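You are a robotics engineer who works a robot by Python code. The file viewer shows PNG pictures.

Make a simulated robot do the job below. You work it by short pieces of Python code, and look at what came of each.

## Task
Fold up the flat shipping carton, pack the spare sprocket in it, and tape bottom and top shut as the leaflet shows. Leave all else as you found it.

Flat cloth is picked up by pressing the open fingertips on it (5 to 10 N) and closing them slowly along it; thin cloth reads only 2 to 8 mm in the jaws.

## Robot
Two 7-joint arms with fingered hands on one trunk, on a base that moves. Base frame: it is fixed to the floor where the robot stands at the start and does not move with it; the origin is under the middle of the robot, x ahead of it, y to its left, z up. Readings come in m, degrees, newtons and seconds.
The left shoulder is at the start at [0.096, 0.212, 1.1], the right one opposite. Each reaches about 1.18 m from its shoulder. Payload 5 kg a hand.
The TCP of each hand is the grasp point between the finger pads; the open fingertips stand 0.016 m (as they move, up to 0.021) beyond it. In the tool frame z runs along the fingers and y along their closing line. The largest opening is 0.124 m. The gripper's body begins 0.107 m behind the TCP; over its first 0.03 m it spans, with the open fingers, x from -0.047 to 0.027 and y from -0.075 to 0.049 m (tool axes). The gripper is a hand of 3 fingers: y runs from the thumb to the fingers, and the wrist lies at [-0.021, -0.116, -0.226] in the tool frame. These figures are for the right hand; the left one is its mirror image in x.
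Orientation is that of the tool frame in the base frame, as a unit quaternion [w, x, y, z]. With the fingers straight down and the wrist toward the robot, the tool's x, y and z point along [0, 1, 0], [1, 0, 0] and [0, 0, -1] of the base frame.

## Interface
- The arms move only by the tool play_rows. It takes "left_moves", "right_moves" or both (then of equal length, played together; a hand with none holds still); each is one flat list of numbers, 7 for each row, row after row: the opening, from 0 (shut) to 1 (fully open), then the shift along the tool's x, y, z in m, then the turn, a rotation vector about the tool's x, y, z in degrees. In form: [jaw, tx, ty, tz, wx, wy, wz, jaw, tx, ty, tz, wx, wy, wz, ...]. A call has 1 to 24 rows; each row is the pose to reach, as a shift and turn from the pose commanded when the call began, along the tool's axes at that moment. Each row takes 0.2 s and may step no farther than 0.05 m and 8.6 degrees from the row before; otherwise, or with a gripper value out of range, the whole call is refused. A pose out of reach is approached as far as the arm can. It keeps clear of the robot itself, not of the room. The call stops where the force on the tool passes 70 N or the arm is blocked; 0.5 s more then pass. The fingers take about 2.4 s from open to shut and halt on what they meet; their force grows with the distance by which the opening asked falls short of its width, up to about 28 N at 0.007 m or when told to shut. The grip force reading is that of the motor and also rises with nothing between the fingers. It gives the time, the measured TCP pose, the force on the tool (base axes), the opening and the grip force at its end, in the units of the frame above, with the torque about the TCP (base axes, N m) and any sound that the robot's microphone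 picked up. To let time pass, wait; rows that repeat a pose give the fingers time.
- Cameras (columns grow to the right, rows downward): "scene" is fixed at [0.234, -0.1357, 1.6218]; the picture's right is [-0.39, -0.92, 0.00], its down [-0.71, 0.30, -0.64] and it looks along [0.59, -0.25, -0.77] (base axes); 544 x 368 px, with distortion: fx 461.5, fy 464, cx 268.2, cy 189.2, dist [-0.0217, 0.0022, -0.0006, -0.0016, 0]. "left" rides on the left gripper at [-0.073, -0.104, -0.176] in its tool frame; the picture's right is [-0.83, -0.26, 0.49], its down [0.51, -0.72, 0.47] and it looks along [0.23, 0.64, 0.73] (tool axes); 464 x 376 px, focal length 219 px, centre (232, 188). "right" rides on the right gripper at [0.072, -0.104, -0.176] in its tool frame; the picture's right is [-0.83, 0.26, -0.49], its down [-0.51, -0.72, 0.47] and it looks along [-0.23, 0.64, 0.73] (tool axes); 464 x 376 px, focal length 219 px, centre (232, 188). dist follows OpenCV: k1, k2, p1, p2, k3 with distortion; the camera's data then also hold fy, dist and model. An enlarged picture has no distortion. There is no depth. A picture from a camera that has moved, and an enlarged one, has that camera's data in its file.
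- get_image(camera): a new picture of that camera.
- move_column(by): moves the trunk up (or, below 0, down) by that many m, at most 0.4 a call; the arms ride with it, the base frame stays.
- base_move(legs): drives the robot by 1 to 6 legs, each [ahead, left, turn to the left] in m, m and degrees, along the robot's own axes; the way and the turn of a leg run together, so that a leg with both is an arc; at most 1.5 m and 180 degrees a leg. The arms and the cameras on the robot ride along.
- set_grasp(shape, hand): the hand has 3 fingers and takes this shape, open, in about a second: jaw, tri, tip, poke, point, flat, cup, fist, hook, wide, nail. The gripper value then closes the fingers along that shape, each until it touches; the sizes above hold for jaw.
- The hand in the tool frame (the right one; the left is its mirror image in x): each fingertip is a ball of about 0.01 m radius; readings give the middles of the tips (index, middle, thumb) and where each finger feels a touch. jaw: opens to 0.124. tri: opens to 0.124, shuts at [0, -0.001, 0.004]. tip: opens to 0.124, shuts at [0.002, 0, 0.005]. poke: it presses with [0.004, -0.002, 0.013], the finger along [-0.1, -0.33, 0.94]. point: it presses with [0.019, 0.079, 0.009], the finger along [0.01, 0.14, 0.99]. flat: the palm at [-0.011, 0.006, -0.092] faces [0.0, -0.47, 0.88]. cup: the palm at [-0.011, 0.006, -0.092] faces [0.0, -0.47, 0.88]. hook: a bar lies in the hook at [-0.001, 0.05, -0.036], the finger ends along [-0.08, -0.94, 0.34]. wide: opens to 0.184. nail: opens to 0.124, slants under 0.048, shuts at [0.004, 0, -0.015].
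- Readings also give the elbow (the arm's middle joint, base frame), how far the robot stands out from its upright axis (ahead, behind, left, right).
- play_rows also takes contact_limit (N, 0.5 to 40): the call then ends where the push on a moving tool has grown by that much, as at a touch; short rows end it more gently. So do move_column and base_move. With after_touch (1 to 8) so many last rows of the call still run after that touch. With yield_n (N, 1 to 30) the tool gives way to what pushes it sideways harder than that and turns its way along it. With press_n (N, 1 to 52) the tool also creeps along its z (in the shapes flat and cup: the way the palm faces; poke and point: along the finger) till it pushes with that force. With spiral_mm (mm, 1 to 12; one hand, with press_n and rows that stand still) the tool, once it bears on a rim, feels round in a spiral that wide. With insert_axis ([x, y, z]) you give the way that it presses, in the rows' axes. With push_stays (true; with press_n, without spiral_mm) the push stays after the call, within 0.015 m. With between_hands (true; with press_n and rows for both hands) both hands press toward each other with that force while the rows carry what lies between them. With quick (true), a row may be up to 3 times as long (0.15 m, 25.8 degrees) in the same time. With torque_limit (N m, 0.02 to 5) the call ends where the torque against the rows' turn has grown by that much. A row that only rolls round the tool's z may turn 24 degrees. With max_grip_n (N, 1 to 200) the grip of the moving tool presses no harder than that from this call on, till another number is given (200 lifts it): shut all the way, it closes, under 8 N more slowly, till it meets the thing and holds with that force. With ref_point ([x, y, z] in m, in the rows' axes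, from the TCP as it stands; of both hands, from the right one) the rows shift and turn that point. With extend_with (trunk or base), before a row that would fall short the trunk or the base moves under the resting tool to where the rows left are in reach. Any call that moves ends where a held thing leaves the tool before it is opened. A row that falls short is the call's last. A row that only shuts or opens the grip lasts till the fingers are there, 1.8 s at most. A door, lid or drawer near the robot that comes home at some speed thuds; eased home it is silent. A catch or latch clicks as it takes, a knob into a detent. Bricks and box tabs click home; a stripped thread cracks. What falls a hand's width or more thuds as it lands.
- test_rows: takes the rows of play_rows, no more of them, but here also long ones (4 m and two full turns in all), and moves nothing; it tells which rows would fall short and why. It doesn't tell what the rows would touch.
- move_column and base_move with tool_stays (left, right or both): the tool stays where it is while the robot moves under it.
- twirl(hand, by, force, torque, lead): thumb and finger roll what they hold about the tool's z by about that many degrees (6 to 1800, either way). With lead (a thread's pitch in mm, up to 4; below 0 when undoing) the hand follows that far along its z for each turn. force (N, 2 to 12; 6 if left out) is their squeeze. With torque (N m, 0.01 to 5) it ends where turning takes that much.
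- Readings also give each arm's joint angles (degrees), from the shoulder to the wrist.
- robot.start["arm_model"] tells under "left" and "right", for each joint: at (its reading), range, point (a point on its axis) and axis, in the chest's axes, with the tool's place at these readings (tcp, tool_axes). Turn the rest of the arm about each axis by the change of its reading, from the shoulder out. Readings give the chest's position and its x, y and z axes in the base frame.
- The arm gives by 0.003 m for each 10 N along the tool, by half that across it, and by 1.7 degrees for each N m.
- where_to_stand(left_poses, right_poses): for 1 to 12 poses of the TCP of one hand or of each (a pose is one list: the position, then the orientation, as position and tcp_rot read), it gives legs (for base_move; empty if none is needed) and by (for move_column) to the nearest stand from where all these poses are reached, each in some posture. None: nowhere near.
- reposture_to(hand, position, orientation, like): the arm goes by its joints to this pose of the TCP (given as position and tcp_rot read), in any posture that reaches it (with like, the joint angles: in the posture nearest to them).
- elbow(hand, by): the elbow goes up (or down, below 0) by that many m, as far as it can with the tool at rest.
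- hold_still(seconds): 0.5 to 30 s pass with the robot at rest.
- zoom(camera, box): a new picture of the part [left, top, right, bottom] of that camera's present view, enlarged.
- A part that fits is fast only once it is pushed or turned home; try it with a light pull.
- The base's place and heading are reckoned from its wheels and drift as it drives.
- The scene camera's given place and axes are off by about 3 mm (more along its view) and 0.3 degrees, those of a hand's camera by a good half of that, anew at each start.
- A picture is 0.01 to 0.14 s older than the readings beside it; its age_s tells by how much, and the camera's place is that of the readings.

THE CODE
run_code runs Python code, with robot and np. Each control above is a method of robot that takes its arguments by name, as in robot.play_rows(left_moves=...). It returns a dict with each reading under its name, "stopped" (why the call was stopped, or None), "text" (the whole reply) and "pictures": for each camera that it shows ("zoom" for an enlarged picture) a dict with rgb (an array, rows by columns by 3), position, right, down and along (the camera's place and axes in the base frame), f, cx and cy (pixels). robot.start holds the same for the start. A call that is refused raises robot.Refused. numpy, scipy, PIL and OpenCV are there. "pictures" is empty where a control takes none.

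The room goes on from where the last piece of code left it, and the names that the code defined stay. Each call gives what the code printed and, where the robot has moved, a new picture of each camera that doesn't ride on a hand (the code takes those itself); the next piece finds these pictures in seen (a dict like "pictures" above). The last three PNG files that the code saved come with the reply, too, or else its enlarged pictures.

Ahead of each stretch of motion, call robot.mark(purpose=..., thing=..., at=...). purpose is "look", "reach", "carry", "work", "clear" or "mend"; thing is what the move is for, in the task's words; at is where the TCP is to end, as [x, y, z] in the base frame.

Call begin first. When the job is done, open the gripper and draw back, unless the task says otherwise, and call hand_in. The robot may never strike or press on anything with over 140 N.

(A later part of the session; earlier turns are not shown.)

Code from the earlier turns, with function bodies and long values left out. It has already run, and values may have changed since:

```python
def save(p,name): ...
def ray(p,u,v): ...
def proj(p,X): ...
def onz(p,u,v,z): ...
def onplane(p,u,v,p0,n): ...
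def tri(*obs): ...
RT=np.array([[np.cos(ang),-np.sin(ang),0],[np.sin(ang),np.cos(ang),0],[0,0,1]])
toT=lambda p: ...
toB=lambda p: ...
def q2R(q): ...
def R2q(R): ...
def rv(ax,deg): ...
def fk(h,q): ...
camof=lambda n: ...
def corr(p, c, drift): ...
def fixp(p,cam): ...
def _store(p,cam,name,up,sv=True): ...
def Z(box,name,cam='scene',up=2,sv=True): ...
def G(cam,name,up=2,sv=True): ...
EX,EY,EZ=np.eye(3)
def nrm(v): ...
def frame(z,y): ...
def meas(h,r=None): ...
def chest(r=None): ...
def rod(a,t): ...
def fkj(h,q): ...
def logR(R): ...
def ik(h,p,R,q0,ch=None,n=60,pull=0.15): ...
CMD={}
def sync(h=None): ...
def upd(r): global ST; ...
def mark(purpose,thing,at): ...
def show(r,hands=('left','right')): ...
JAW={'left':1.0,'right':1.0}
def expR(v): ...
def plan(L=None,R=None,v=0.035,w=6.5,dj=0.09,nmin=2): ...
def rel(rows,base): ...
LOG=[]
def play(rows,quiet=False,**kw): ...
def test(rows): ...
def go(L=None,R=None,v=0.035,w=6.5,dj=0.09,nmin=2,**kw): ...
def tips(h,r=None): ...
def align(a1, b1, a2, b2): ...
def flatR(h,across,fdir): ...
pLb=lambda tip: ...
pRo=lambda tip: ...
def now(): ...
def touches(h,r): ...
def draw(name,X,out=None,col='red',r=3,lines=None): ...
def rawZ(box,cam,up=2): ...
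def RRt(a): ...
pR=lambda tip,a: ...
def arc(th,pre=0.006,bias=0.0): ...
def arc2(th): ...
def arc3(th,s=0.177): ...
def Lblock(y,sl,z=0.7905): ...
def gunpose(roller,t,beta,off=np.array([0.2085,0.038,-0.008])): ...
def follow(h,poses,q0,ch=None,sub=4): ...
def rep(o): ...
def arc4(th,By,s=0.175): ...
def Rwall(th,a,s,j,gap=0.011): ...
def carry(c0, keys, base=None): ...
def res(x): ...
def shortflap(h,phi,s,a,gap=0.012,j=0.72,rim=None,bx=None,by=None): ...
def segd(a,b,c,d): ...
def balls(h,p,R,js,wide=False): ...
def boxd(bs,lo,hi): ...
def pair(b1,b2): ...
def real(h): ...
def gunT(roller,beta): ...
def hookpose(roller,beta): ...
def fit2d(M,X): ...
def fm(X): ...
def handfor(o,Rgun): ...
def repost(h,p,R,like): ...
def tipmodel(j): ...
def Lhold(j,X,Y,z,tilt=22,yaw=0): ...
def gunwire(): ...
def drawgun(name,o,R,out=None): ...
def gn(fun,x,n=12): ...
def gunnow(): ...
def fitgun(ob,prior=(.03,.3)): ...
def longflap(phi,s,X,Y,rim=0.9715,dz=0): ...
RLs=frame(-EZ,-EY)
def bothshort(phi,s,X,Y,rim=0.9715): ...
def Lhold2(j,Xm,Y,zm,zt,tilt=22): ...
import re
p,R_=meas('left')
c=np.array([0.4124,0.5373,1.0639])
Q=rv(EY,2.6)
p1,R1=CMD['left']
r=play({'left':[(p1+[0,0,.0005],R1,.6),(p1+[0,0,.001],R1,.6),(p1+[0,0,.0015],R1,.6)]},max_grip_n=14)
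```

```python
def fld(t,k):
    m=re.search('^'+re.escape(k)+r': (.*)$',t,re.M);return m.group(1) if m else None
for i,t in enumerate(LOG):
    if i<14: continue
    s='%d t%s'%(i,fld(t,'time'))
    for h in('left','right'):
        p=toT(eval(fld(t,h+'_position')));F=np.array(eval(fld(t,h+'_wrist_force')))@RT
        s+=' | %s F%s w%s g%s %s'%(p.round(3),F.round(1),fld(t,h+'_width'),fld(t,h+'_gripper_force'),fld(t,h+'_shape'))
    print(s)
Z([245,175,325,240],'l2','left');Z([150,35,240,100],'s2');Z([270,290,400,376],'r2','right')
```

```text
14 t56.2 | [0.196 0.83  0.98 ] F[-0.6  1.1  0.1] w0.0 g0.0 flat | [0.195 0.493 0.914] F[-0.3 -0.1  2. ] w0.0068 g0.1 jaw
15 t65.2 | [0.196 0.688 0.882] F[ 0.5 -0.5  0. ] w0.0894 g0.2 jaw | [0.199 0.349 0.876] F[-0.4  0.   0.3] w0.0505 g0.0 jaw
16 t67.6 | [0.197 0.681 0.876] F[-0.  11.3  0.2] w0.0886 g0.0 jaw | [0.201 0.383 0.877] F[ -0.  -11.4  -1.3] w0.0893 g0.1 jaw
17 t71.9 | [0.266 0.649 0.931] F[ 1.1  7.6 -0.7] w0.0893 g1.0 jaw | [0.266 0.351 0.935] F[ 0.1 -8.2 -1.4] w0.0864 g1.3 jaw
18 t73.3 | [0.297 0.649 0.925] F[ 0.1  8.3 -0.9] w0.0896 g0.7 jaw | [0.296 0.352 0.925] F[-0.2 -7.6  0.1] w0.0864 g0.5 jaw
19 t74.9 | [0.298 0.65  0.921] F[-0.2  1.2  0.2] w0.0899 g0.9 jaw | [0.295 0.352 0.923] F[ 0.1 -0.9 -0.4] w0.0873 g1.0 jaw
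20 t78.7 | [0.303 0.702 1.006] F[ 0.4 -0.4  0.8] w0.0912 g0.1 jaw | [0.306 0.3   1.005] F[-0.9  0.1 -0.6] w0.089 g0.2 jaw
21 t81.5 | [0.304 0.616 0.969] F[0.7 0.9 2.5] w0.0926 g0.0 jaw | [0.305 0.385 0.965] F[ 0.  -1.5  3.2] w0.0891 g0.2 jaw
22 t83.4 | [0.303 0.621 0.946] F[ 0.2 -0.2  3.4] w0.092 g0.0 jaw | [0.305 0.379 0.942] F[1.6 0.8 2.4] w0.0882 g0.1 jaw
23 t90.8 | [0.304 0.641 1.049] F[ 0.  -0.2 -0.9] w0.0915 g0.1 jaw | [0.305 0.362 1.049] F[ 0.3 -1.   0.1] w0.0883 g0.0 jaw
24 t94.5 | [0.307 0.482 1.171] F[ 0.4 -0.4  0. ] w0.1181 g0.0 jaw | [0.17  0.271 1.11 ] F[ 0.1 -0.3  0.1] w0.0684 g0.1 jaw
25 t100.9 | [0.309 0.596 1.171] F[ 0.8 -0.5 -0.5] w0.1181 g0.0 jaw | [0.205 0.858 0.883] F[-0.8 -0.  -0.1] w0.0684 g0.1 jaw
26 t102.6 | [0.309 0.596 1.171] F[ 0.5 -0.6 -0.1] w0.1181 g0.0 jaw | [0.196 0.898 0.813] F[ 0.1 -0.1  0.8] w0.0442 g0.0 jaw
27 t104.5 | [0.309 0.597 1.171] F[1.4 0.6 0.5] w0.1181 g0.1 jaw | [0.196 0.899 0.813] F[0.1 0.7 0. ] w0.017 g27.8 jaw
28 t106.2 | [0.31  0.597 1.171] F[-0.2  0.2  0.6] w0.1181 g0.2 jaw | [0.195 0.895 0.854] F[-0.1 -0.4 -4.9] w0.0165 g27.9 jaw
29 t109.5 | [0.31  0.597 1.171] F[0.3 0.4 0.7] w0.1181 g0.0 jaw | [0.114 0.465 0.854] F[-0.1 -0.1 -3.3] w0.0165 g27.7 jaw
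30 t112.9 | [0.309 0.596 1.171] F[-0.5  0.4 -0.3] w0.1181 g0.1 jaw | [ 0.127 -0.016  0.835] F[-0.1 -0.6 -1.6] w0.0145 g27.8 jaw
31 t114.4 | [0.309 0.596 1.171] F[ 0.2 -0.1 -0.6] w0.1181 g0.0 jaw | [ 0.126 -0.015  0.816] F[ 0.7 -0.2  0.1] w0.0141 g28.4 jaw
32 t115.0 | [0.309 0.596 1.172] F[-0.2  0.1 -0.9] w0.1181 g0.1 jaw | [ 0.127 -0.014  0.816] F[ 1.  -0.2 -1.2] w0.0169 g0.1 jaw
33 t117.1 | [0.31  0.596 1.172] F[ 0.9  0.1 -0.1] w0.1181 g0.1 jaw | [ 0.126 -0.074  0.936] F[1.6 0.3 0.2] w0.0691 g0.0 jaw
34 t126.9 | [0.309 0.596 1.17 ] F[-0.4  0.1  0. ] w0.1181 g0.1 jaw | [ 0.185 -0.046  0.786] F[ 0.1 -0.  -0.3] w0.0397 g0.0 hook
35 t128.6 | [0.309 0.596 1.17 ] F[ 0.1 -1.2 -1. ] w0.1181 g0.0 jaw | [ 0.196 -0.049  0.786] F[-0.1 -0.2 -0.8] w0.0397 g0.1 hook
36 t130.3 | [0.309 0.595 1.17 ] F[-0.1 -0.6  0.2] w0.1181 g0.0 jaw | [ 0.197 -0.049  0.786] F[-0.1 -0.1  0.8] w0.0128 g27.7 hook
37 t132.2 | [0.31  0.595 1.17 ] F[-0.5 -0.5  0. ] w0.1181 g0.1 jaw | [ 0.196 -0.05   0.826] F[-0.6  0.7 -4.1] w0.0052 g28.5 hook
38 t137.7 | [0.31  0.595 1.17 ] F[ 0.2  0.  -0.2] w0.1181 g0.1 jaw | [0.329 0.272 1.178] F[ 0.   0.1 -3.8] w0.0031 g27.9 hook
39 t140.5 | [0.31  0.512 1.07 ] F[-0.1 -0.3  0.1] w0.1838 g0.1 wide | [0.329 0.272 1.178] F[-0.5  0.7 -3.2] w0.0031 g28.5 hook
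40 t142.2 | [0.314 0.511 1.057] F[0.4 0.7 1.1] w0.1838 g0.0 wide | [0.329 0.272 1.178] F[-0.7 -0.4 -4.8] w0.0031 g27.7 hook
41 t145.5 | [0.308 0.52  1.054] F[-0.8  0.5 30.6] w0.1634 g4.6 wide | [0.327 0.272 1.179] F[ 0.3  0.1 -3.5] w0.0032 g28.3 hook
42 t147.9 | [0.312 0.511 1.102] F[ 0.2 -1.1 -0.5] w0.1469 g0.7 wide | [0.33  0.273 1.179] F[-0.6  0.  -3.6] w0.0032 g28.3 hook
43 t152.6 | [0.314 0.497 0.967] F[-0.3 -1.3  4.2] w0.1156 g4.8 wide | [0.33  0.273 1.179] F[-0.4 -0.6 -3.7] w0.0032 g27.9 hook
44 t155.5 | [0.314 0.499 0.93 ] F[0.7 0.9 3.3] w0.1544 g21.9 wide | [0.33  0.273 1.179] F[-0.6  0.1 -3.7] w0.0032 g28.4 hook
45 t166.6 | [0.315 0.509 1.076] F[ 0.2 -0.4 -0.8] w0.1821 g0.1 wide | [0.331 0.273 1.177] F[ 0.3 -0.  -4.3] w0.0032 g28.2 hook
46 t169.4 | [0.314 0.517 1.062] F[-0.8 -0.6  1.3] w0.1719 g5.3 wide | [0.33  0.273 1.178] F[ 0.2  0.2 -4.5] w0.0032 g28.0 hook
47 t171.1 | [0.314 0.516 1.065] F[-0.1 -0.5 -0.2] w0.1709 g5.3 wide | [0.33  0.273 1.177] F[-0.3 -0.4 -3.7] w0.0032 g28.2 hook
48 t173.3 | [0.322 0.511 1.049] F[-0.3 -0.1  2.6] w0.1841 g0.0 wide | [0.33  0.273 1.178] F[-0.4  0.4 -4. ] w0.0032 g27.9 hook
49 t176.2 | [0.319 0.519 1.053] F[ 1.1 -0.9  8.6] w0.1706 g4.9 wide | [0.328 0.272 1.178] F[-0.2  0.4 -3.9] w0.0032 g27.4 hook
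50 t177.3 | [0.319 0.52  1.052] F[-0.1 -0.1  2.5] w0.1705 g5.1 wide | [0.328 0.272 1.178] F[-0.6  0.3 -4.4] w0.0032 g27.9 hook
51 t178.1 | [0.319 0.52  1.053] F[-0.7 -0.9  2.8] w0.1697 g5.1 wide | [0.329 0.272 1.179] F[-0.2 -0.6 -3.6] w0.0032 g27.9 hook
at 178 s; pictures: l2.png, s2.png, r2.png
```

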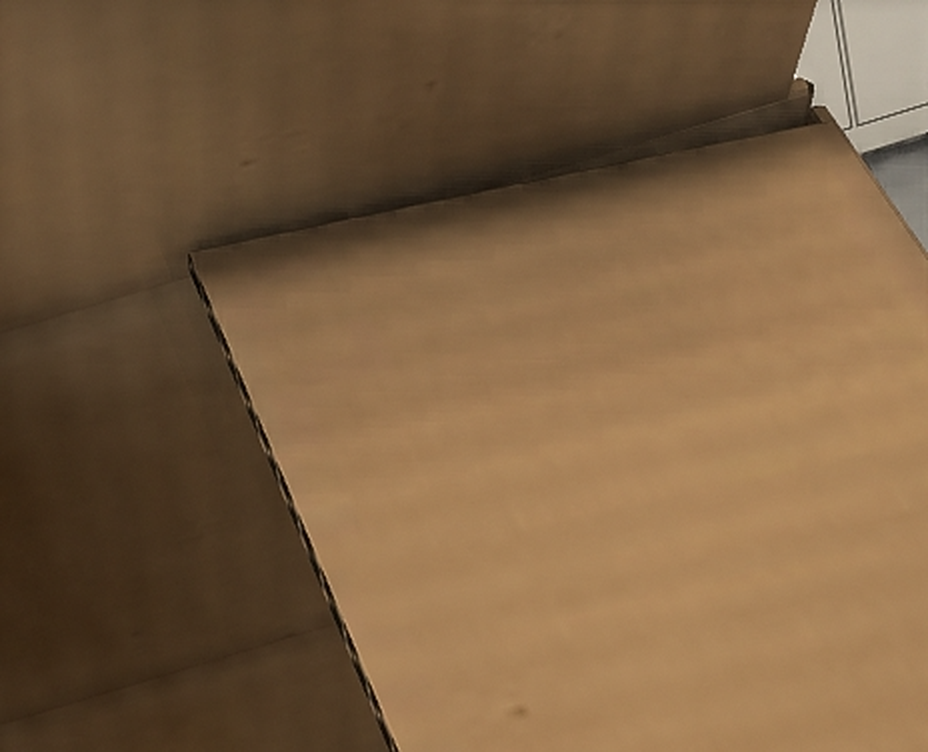

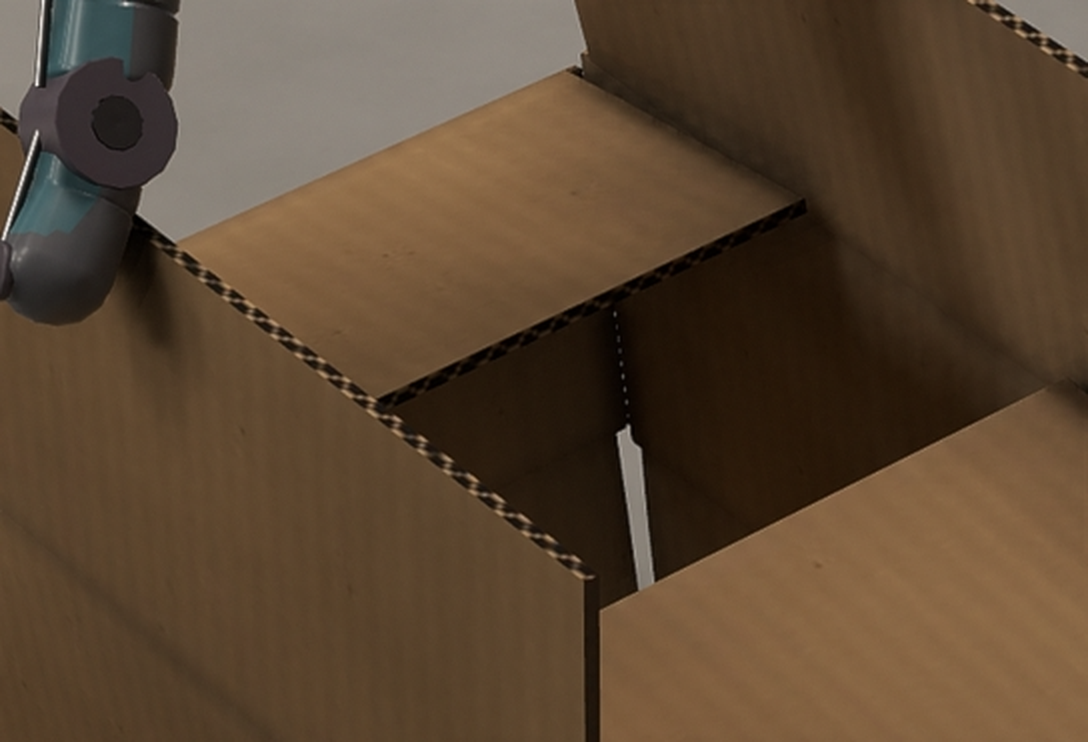

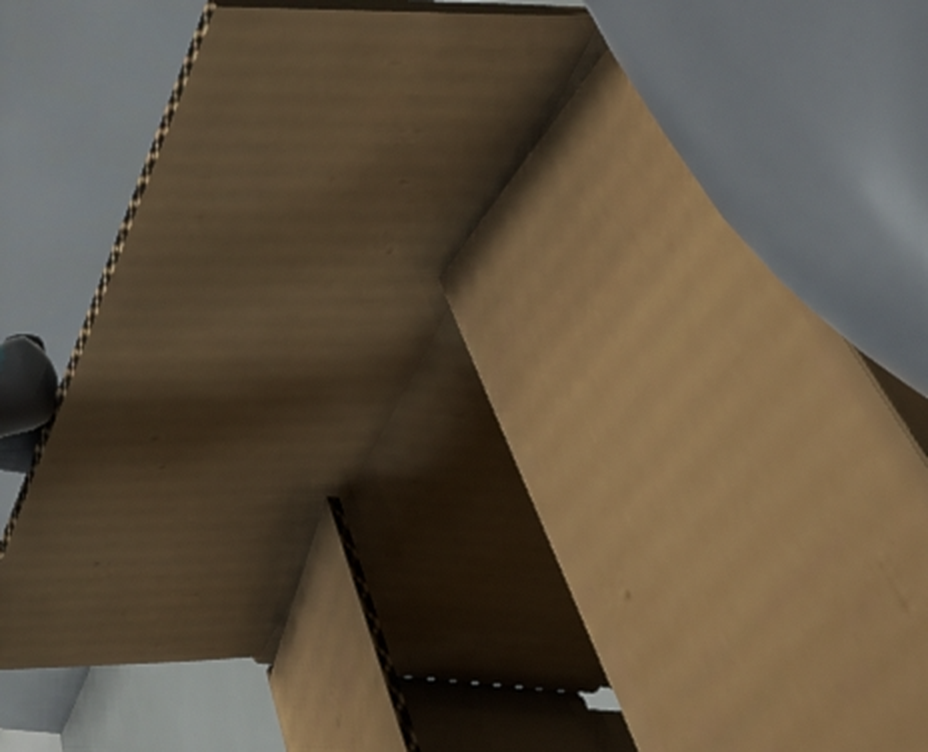

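```python
for i in (40,41,42,43,44,45,46,47,48,49,50,51):
    t=LOG[i];print(i,fld(t,'time'),fld(t,'left_width'),fld(t,'left_gripper_force'),fld(t,'left_wrist_force'),fld(t,'left_moment'),fld(t,'left_fingertips'),fld(t,'left_touch'),fld(t,'stopped'))
    print('    ',[l for l in t.split('\n') if not re.match(r'(time|left_|right_|trunk|robot x|stands|chest|left joints|right joints)',l)])
```

```text
40 142.2 0.1838 0.0 [0.8, -0.1, 1.1] [0.12, 0.03, 0.01] [[-0.0085, 0.1008, -0.0193], [0.0157, 0.1023, -0.0191], [-0.0007, -0.1044, -0.02]] [-, -, [0.0033, -0.0987, -0.0111]] None
     ["stopped in row 4 (left hand): the force on the tool changed by as much as was asked; the commanded pose now lies on the row's line, as far along as the tool got"]
41 145.5 0.1634 4.6 [0.2, 0.9, 30.6] [-0.19, -0.11, -0.02] [[-0.0114, 0.0816, -0.0016], [0.0151, 0.0948, -0.0114], [-0.0032, -0.0977, -0.0149]] [[-0.0093, 0.088, 0.0047], [0.0181, 0.0916, -0.0065], [0.0007, -0.0777, -0.0203]] None
     []
42 147.9 0.1469 0.7 [-1.0, -0.6, -0.5] [-0.04, 0.02, -0.01] [[-0.0071, 0.0791, -0.0007], [0.0152, 0.0829, -0.0011], [0.0003, -0.0821, -0.0036]] None None
     []
43 152.6 0.1156 4.8 [-1.3, -0.1, 4.2] [-0.01, 0.07, -0.05] [[-0.008, 0.061, 0.0067], [0.0161, 0.0663, 0.0058], [0.0, -0.0541, 0.0067]] [-, [0.0111, 0.0676, 0.017], [-0.0032, -0.064, 0.0168]] None
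     []
44 155.5 0.1544 21.9 [1.1, -0.4, 3.3] [-0.04, -0.08, 0.04] [[-0.0078, 0.08, -0.0023], [0.0163, 0.0851, -0.0044], [0.0009, -0.082, -0.0056]] [-, [0.0104, 0.0874, 0.0052], [0.0064, -0.0923, 0.0041]] None
     []
45 166.6 0.1821 0.1 [-0.3, -0.3, -0.8] [0.02, 0.0, -0.02] [[-0.0088, 0.0997, -0.0188], [0.016, 0.1009, -0.0173], [-0.0002, -0.1027, -0.0188]] None None
     []
46 169.4 0.1719 5.3 [-0.8, 0.6, 1.3] [0.04, 0.01, -0.01] [[-0.0078, 0.0927, -0.0114], [0.0148, 0.0946, -0.0116], [-0.0002, -0.0945, -0.0135]] [-, [0.019, 0.0941, -0.0032], [0.0025, -0.0861, -0.0064]] None
     ['stopped in row 11 (left hand): the held thing left the tool; the commanded pose is now the measured one']
47 171.1 0.1709 5.3 [-0.5, -0.1, -0.2] [0.05, 0.02, -0.02] [[-0.0082, 0.0922, -0.0112], [0.0161, 0.0932, -0.0107], [-0.0002, -0.0933, -0.0123]] [-, -, [0.0022, -0.0867, -0.0037]] None
     ['stopped in row 6 (left hand): the held thing left the tool; the commanded pose is now the measured one']
48 173.3 0.1841 0.0 [-0.2, 0.3, 2.6] [0.33, 0.06, -0.08] [[-0.0076, 0.1014, -0.0192], [0.0161, 0.1011, -0.0182], [0.0, -0.1039, -0.0194]] [-, -, [0.0029, -0.0911, -0.0175]] None
     ["stopped in row 8 (left hand): the force on the tool changed by as much as was asked; the commanded pose now lies on the row's line, as far along as the tool got"]
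49 176.2 0.1706 4.9 [-0.5, -1.3, 8.6] [0.48, 0.07, 0.0] [[-0.0091, 0.0917, -0.0102], [0.0148, 0.0946, -0.0105], [-0.0018, -0.0951, -0.013]] [-, [0.0162, 0.0865, -0.0099], [0.002, -0.0777, -0.0166]] None
     []
50 177.3 0.1705 5.1 [-0.1, 0.1, 2.5] [0.0, -0.06, -0.08] [[-0.0091, 0.0917, -0.0102], [0.0165, 0.0955, -0.0109], [-0.0014, -0.0943, -0.0128]] [[-0.0057, 0.0865, -0.005], [0.0163, 0.0866, -0.0114], [0.0031, -0.0794, -0.0146]] None
     []
51 178.1 0.1697 5.1 [-1.1, 0.3, 2.8] [-0.04, -0.02, 0.0] [[-0.0096, 0.0914, -0.0103], [0.0165, 0.0955, -0.0109], [-0.001, -0.0951, -0.0123]] [[-0.0067, 0.0859, -0.0063], [0.0154, 0.085, -0.0112], [0.0015, -0.0794, -0.015]] None
     []
at 178 s; pictures: none, as the robot has not moved
```

```python
mark('work','long bottom flaps of the carton',meas('left')[0])
r=upd(robot.set_grasp(shape='jaw',hand='left'));JAW['left']=1.0;sync('left');show(r,['left']);LOG.append(r['text'])
print(tips('left'),touches('left',r))
G('left','l1');Z([120,10,300,130],'s2')
```

```text
t 179.0 stopped: None {'left_touch': [[-0.0073, 0.0709, 0.0021], [0.0174, 0.0744, 0.0021], [0.0011, -0.0677, -0.0074]], 'right_touch': [[0.0124, -0.0009, -0.0599], [-0.0129, -0.0019, -0.0713], [0.0258, -0.0101, -0.0851]]}
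  left [0.3183 0.5197 1.056 ] dev [0. 0. 0.] [0. 0. 0.] F [0.2 1.4 5.7] M [ 0.06 -0.36  0.12] w 0.1174 g 0.0 q [ 74  25 -48 106  35 -81  64]
[[0.3966 0.5118 1.0621]
 [0.3988 0.5351 1.0529]
 [0.2393 0.5201 1.053 ]] [[0.3892, 0.5131, 1.0601], [0.3928, 0.5361, 1.0511], [0.2503, 0.5226, 1.0593]]
at 179 s; pictures: scene, l1.png, s2.png
```

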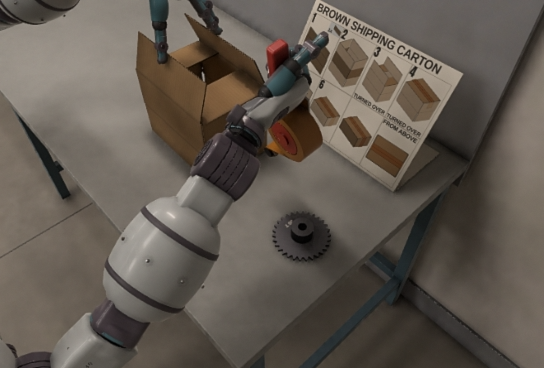

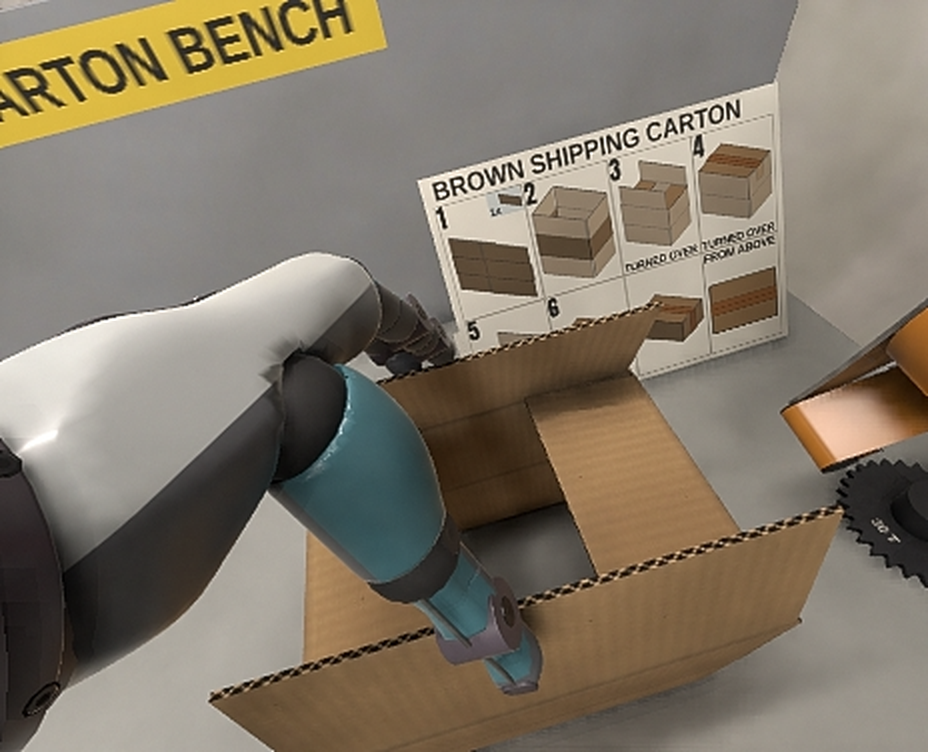

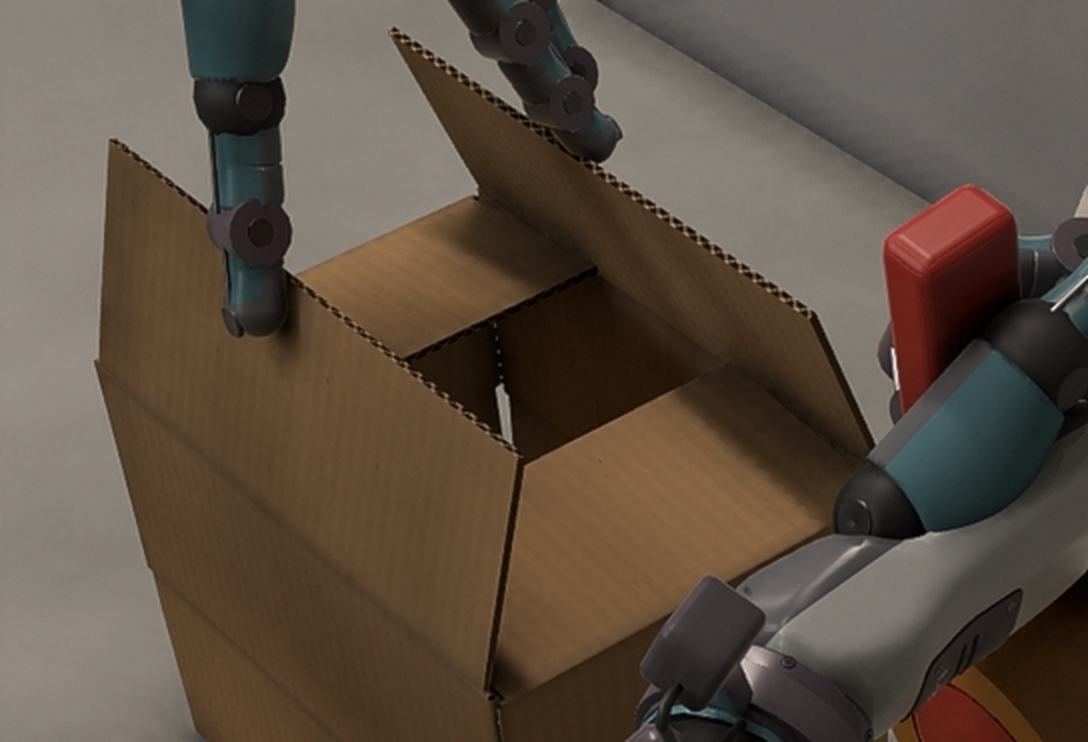

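```python
p,R_=CMD['left']
mark('work','long bottom flaps of the carton',p+[0,0,-.02])
r=go(L=[(p+[0.001,0,-.02],R_,.55)],v=0.004,dj=0.09,contact_limit=22,max_grip_n=200)
print(tips('left'),touches('left',r),r['left_fingertips'])
G('left','l1');Z([120,10,300,130],'s2')
```

```text
t 181.1 stopped: stopped in row 6 (left hand): the force on the tool changed by as much as was asked; the commanded pose now lies on the row's line, as far along as the tool got {'left_touch': [[-0.0062, 0.0552, 0.0086], [0.0171, 0.06, 0.0079], [0.0, -0.0623, 0.0065]], 'right_touch': [[0.0121, -0.0014, -0.0604], [-0.0114, -0.0021, -0.0708], [0.0258, -0.0112, -0.0844]], "left joints allow a turn about the tool's z of": [220.0, -110.0], 'stopped in row 6 (left hand)': "the force on the tool changed by as much as was asked; the commanded pose now lies on the row's line, as far along as the tool got"}
  left [0.319  0.5205 1.0557] dev [0. 0. 0.] [0. 0. 0.] F [1.7 1.4 5. ] M [-0.04 -0.12  0.07] w 0.1168 g 28.0 q [ 73  25 -47 106  35 -81  64]
[[0.3809 0.5108 1.0554]
 [0.3861 0.5338 1.0475]
 [0.2488 0.5179 1.0497]] [[0.3745, 0.5121, 1.0532], [0.3795, 0.534, 1.0454], [0.2571, 0.5173, 1.0462]] [[-0.0081, 0.0617, 0.0074], [0.0162, 0.0667, 0.0063], [-0.0009, -0.0704, 0.0026]]
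at 181 s; pictures: scene, l1.png, s2.png
```

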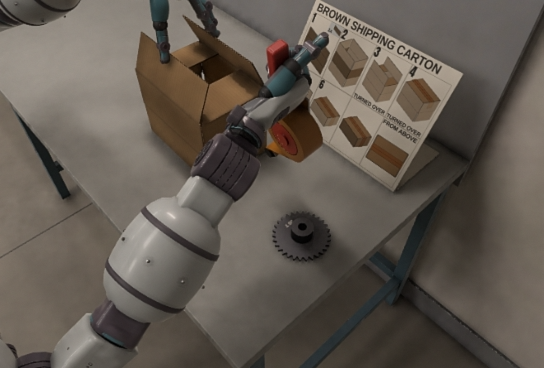

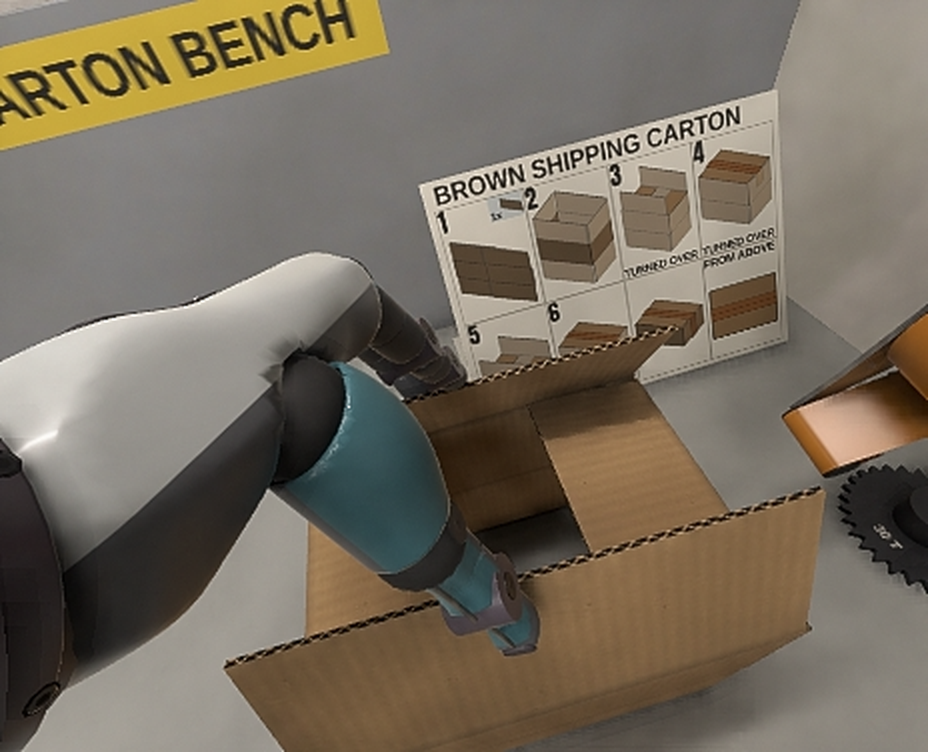

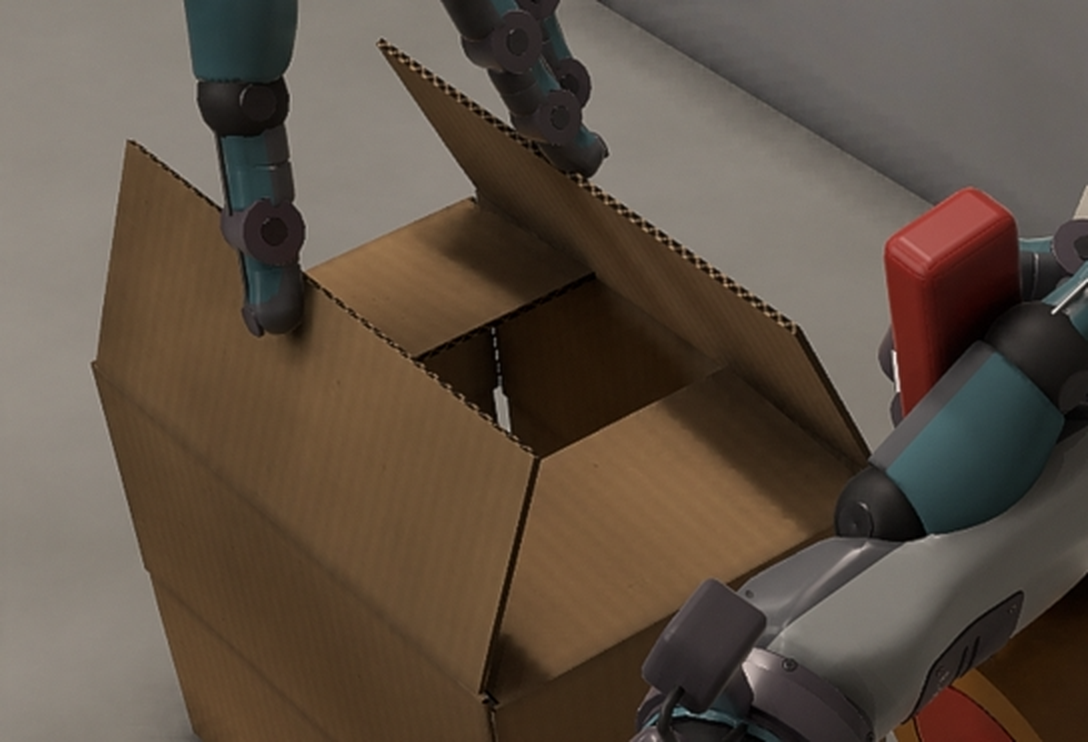

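```python
p,R_=CMD['left']
r=play({'left':[(p+[0,0,-.001*k],R_,.45) for k in range(1,11)]},contact_limit=22)
print(tips('left'),touches('left',r),r['left_fingertips'])
G('left','l1');Z([120,10,300,130],'s2')
```

```text
t 183.5 stopped: None {'left_touch': [[-0.0085, 0.0544, 0.0068], [0.0168, 0.0595, 0.0086], [-0.0009, -0.0632, 0.0059]], 'right_touch': [[0.0126, -0.0002, -0.06], [-0.0122, -0.0017, -0.0708], [0.026, -0.011, -0.0854]], "left joints allow a turn about the tool's z of": [220.0, -110.0]}
  left [0.3178 0.5207 1.0545] dev [-1.2  0.2  8.8] [-0.3  0.1 -0.4] F [ 1.5  4.  22.2] M [-0.08 -0.23  0.09] w 0.1165 g 27.7 q [ 73  25 -47 106  35 -80  64]
[[0.38   0.51   1.0547]
 [0.3854 0.5332 1.0477]
 [0.2483 0.5168 1.0488]] [[0.3723, 0.5105, 1.0544], [0.3779, 0.5332, 1.0434], [0.255, 0.5173, 1.0459]] [[-0.0089, 0.0621, 0.0071], [0.0153, 0.0672, 0.005], [-0.0025, -0.0697, 0.0031]]
at 183 s; pictures: scene, l1.png, s2.png
```

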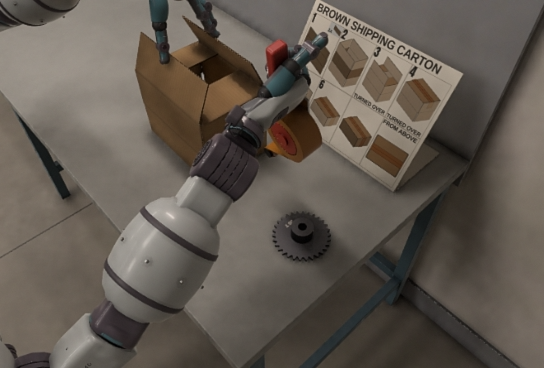

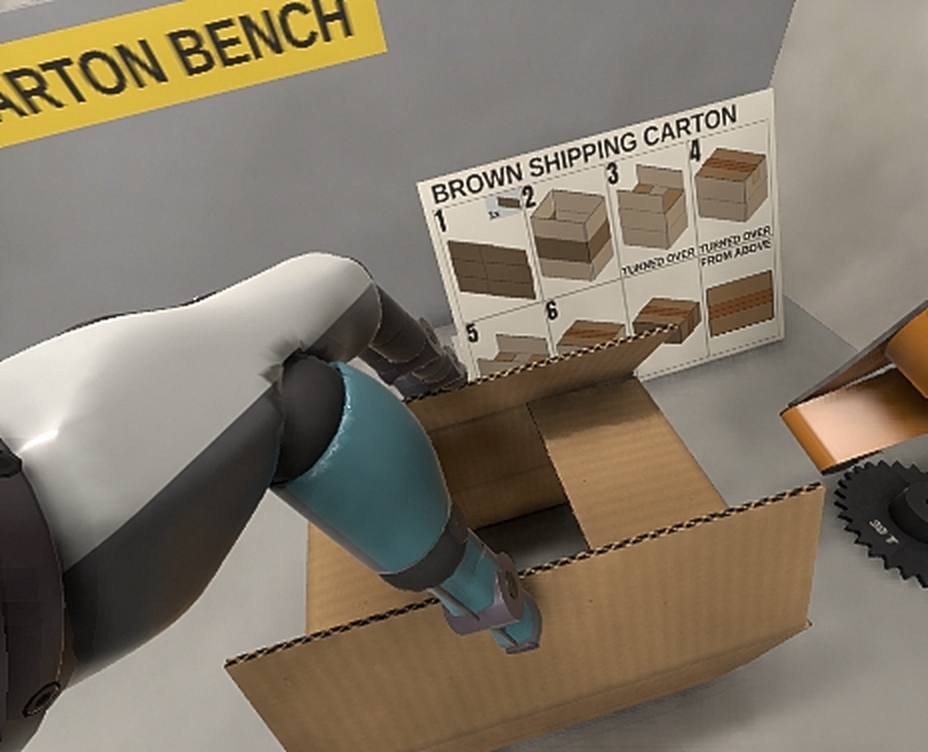

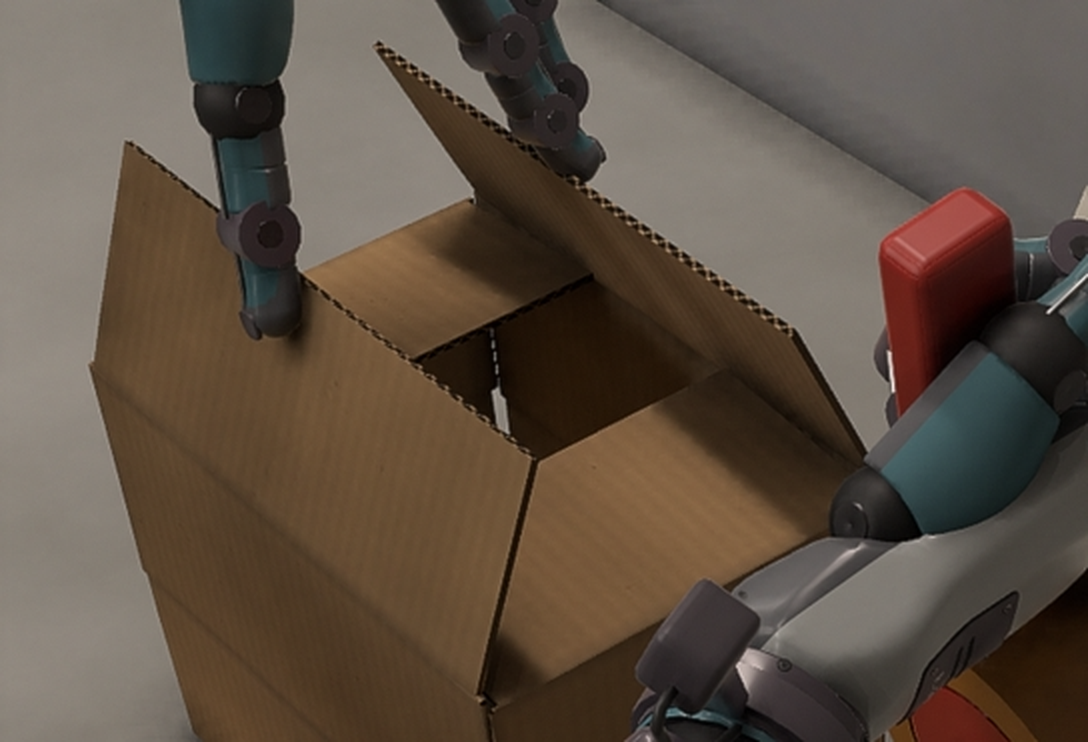

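```python
Z([185,30,245,72],'s2');Z([245,170,330,235],'l2','left');Z([280,295,380,376],'r2','right')
```

```text
at 183 s; pictures: s2.png, l2.png, r2.png
```

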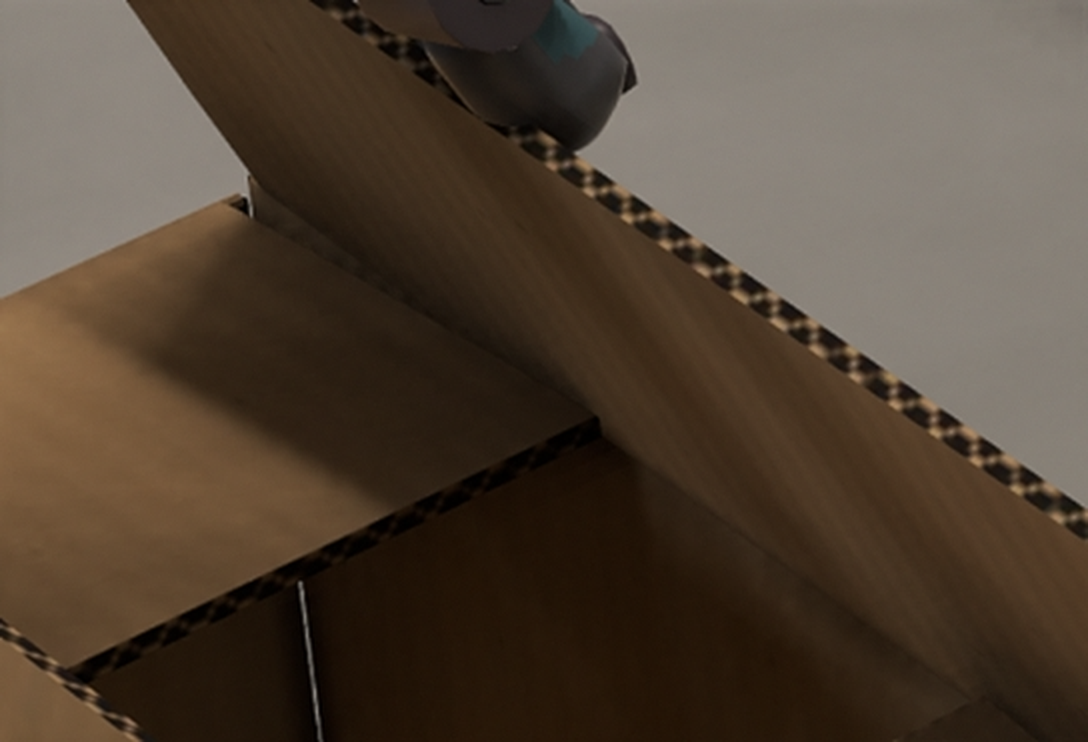

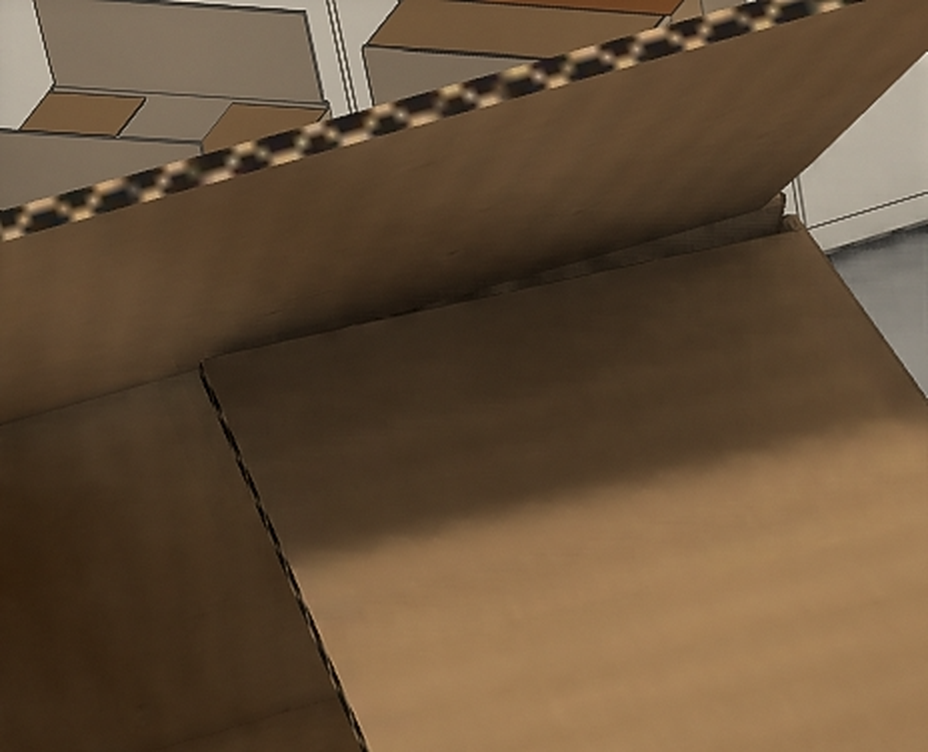

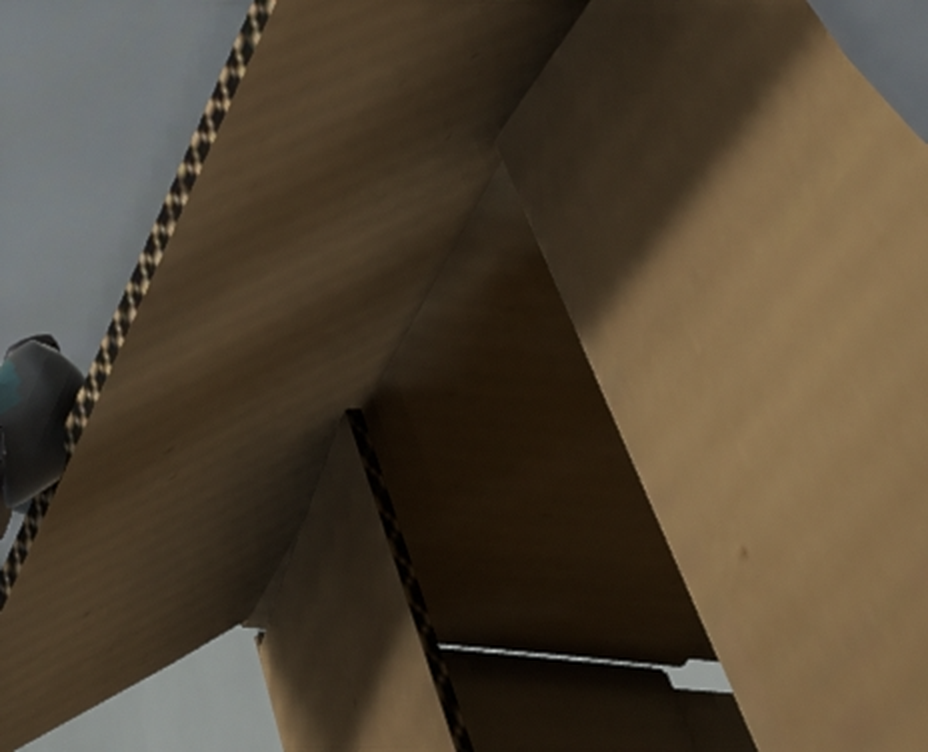

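```python
print(RLs)
for ph_,s in [(85,.075),(100,.073),(115,.068),(130,.062),(145,.055),(154,.052)]:
    p,R_,j=bothshort(ph_,s,0.319,0.5);print(ph_,p.round(4),round(j,2),'cam',(p+R_@[-0.073,-0.104,-0.176]).round(3),'wrist',(p+R_@[0.021,-0.116,-0.226]).round(3))
```

```text
[[ 1.  0. -0.]
 [ 0. -1. -0.]
 [-0.  0. -1.]]
85 [0.316  0.5    0.9946] 0.52 cam [0.243 0.604 1.171] wrist [0.337 0.616 1.221]
100 [0.316  0.5    0.9753] 0.51 cam [0.243 0.604 1.151] wrist [0.337 0.616 1.201]
115 [0.316  0.5    0.9579] 0.59 cam [0.243 0.604 1.134] wrist [0.337 0.616 1.184]
130 [0.316  0.5    0.9427] 0.72 cam [0.243 0.604 1.119] wrist [0.337 0.616 1.169]
145 [0.316  0.5    0.9271] 0.87 cam [0.243 0.604 1.103] wrist [0.337 0.616 1.153]
154 [0.316  0.5    0.9158] 0.96 cam [0.243 0.604 1.092] wrist [0.337 0.616 1.142]
at 183 s; pictures: none, as the robot has not moved
```

```python
p,R_=meas('left')
mark('mend','short bottom flaps of the carton',[0.316,0.5,0.995])
r=play({'left':[(p+[0.001,0,.001],CMD['left'][1],.9),(p+[0.001,0,.002],CMD['left'][1],1.0)]})
r=upd(robot.set_grasp(shape='wide',hand='left'));JAW['left']=1.0;sync('left');show(r,['left']);LOG.append(r['text'])
print(tips('left'),touches('left',r))
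G('left','l1');Z([120,10,300,130],'s2');G('right','r1')
```

```text
t 185.1 stopped: None {'left_touch': [[-0.0074, 0.0583, 0.0073], [0.0176, 0.0622, 0.0092], [-0.0015, -0.0659, 0.0029]], 'right_touch': [[0.0134, -0.0007, -0.0595], [-0.0114, -0.002, -0.0709], [0.0257, -0.0111, -0.0852]], "left joints allow a turn about the tool's z of": [220.0, -110.0]}
  left [0.3181 0.5197 1.0554] dev [-0.7 -1.  -1.1] [ 0.2  0.9 -0.5] F [-0.3  1.   2.6] M [ 0.01 -0.07 -0.02] w 0.1181 g 0.1 q [ 74  25 -47 105  36 -82  63]
t 186.0 stopped: None {'right_touch': [[0.0133, -0.001, -0.0598], [-0.0124, -0.0022, -0.0705], [0.0259, -0.0109, -0.0849]]}
  left [0.3182 0.5192 1.0539] dev [0. 0. 0.] [0. 0. 0.] F [-0.4 -0.3  0.6] M [-0.02 -0.   -0.01] w 0.1812 g 0.1 q [ 74  25 -47 105  36 -82  63]
[[0.417  0.5173 1.0776]
 [0.4175 0.5396 1.0661]
 [0.2143 0.5245 1.0669]] []
at 186 s; pictures: scene, l1.png, s2.png, r1.png
```

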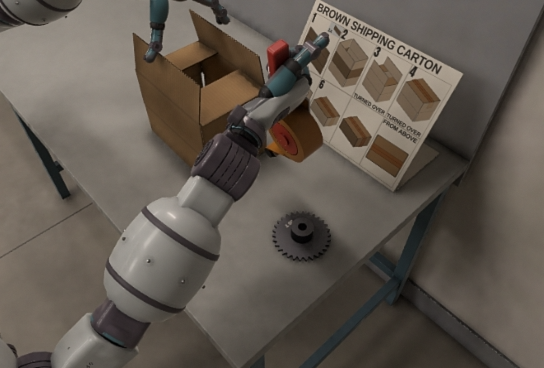

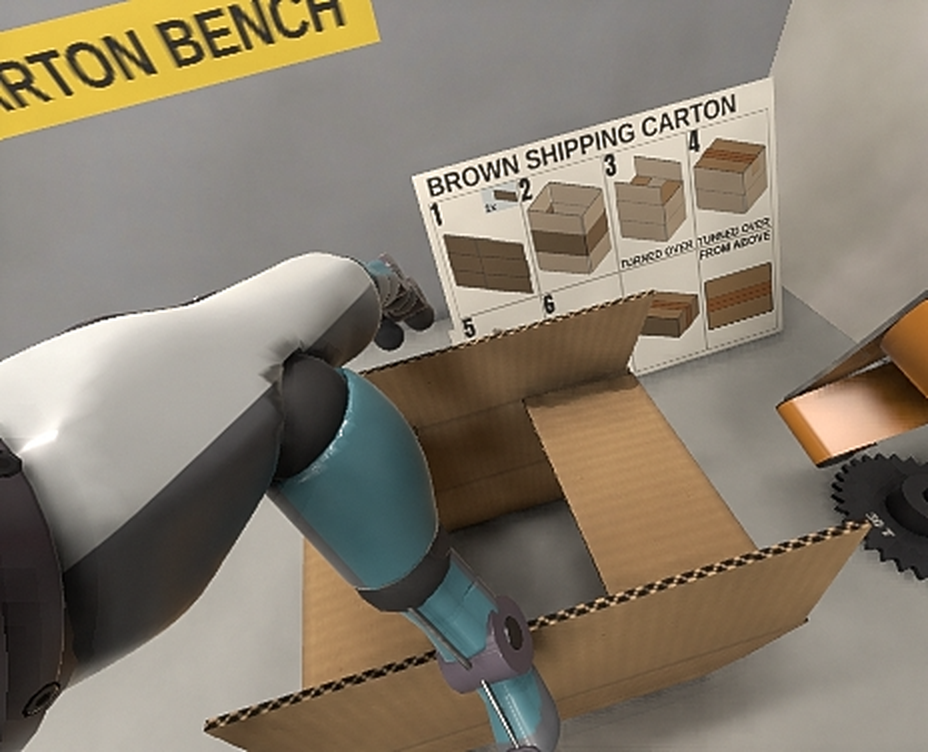

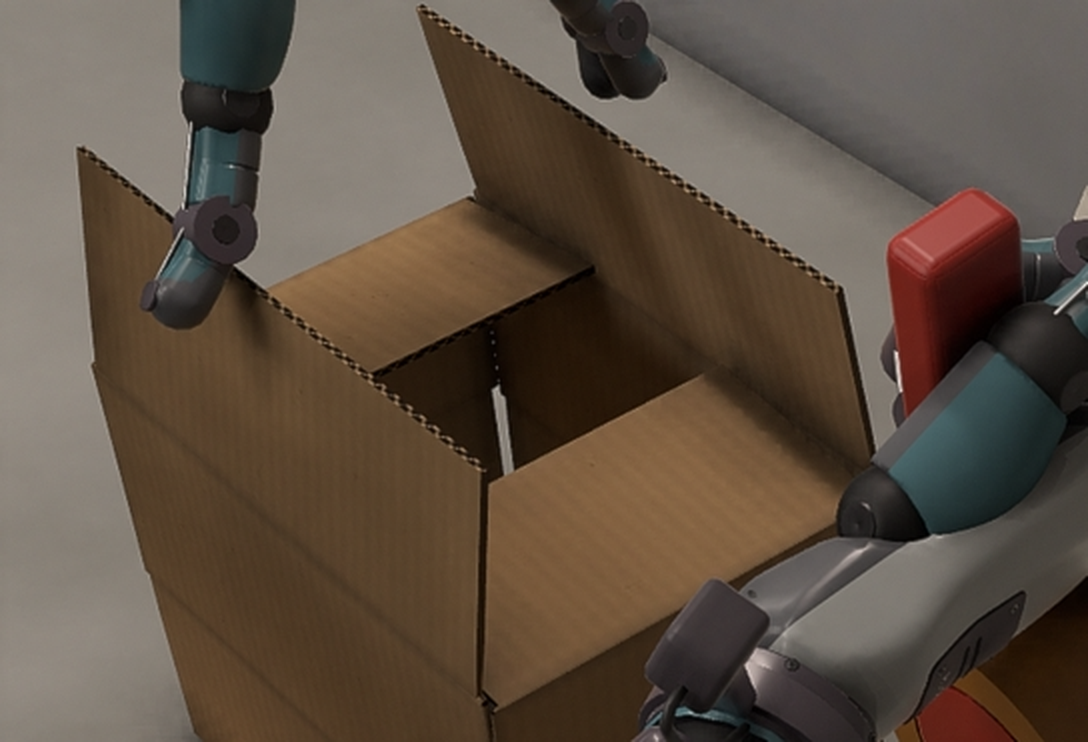

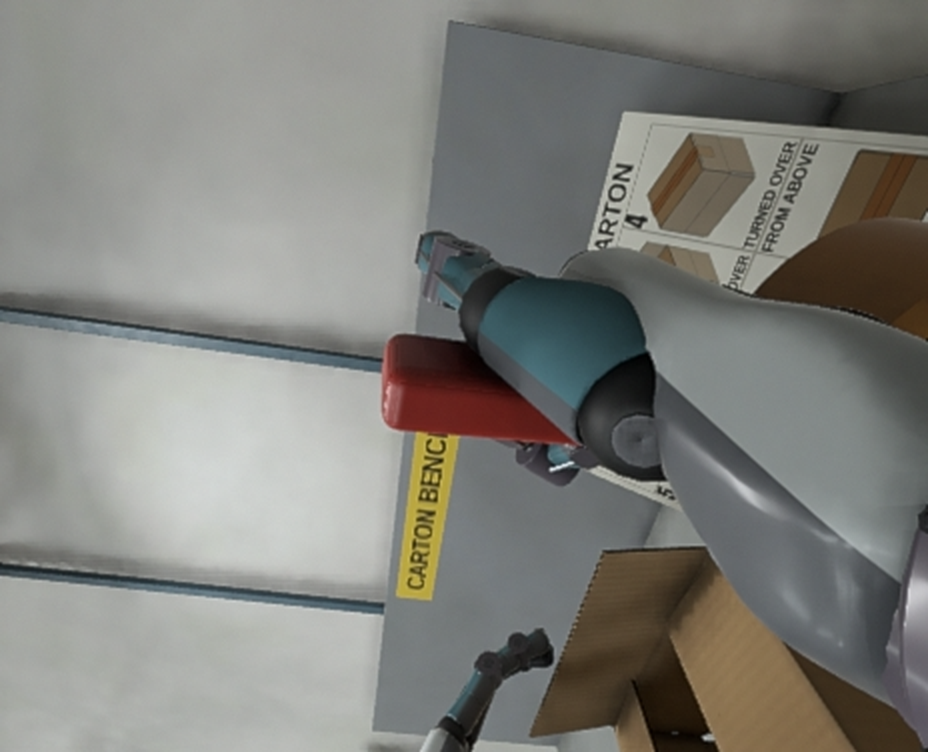

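```python
for nm,ob in [('nearR top',[('l1',868,522),('s2',484,468)]),('nearL top',[('l1',206,722),('s2',79,148)]),('farR top',[('l1',654,292),('s2',838,288),('r1',603,550)]),('farL top',[('s2',419,6),('r1',531,736)]),('nearR rim',[('l1',806,620),('s2',484,698)]),('R short corner',[('l1',524,400),('s2',705,372),('r1',670,632)]),('L short corner',[('s2',594,266),('r1',633,681)])]:
    X,e=tri(*ob);print(nm,X.round(4),(e*1000).round(1))
print(onz('s2',93,362,.9715),onz('s2',476,192,.9715),onz('l1',630,368,.9715))
```

```text
nearR top [0.2413 0.38   1.061 ] [0.1 0.1]
nearL top [0.2477 0.6323 1.0617] [1.8 1.8]
farR top [0.3936 0.3771 1.0604] [1.1 0.9 1.7]
farL top [0.4023 0.6363 1.0582] [0.2 0.2]
nearR rim [0.2263 0.3775 0.9725] [0. 0.]
R short corner [0.4003 0.4624 0.979 ] [3.5 2.2 1.9]
L short corner [0.4131 0.5515 0.9762] [0.3 0.3]
[0.2326 0.6398 0.9715] [0.4152 0.6337 0.9715] [0.4092 0.3727 0.9715]
at 186 s; pictures: none, as the robot has not moved
```

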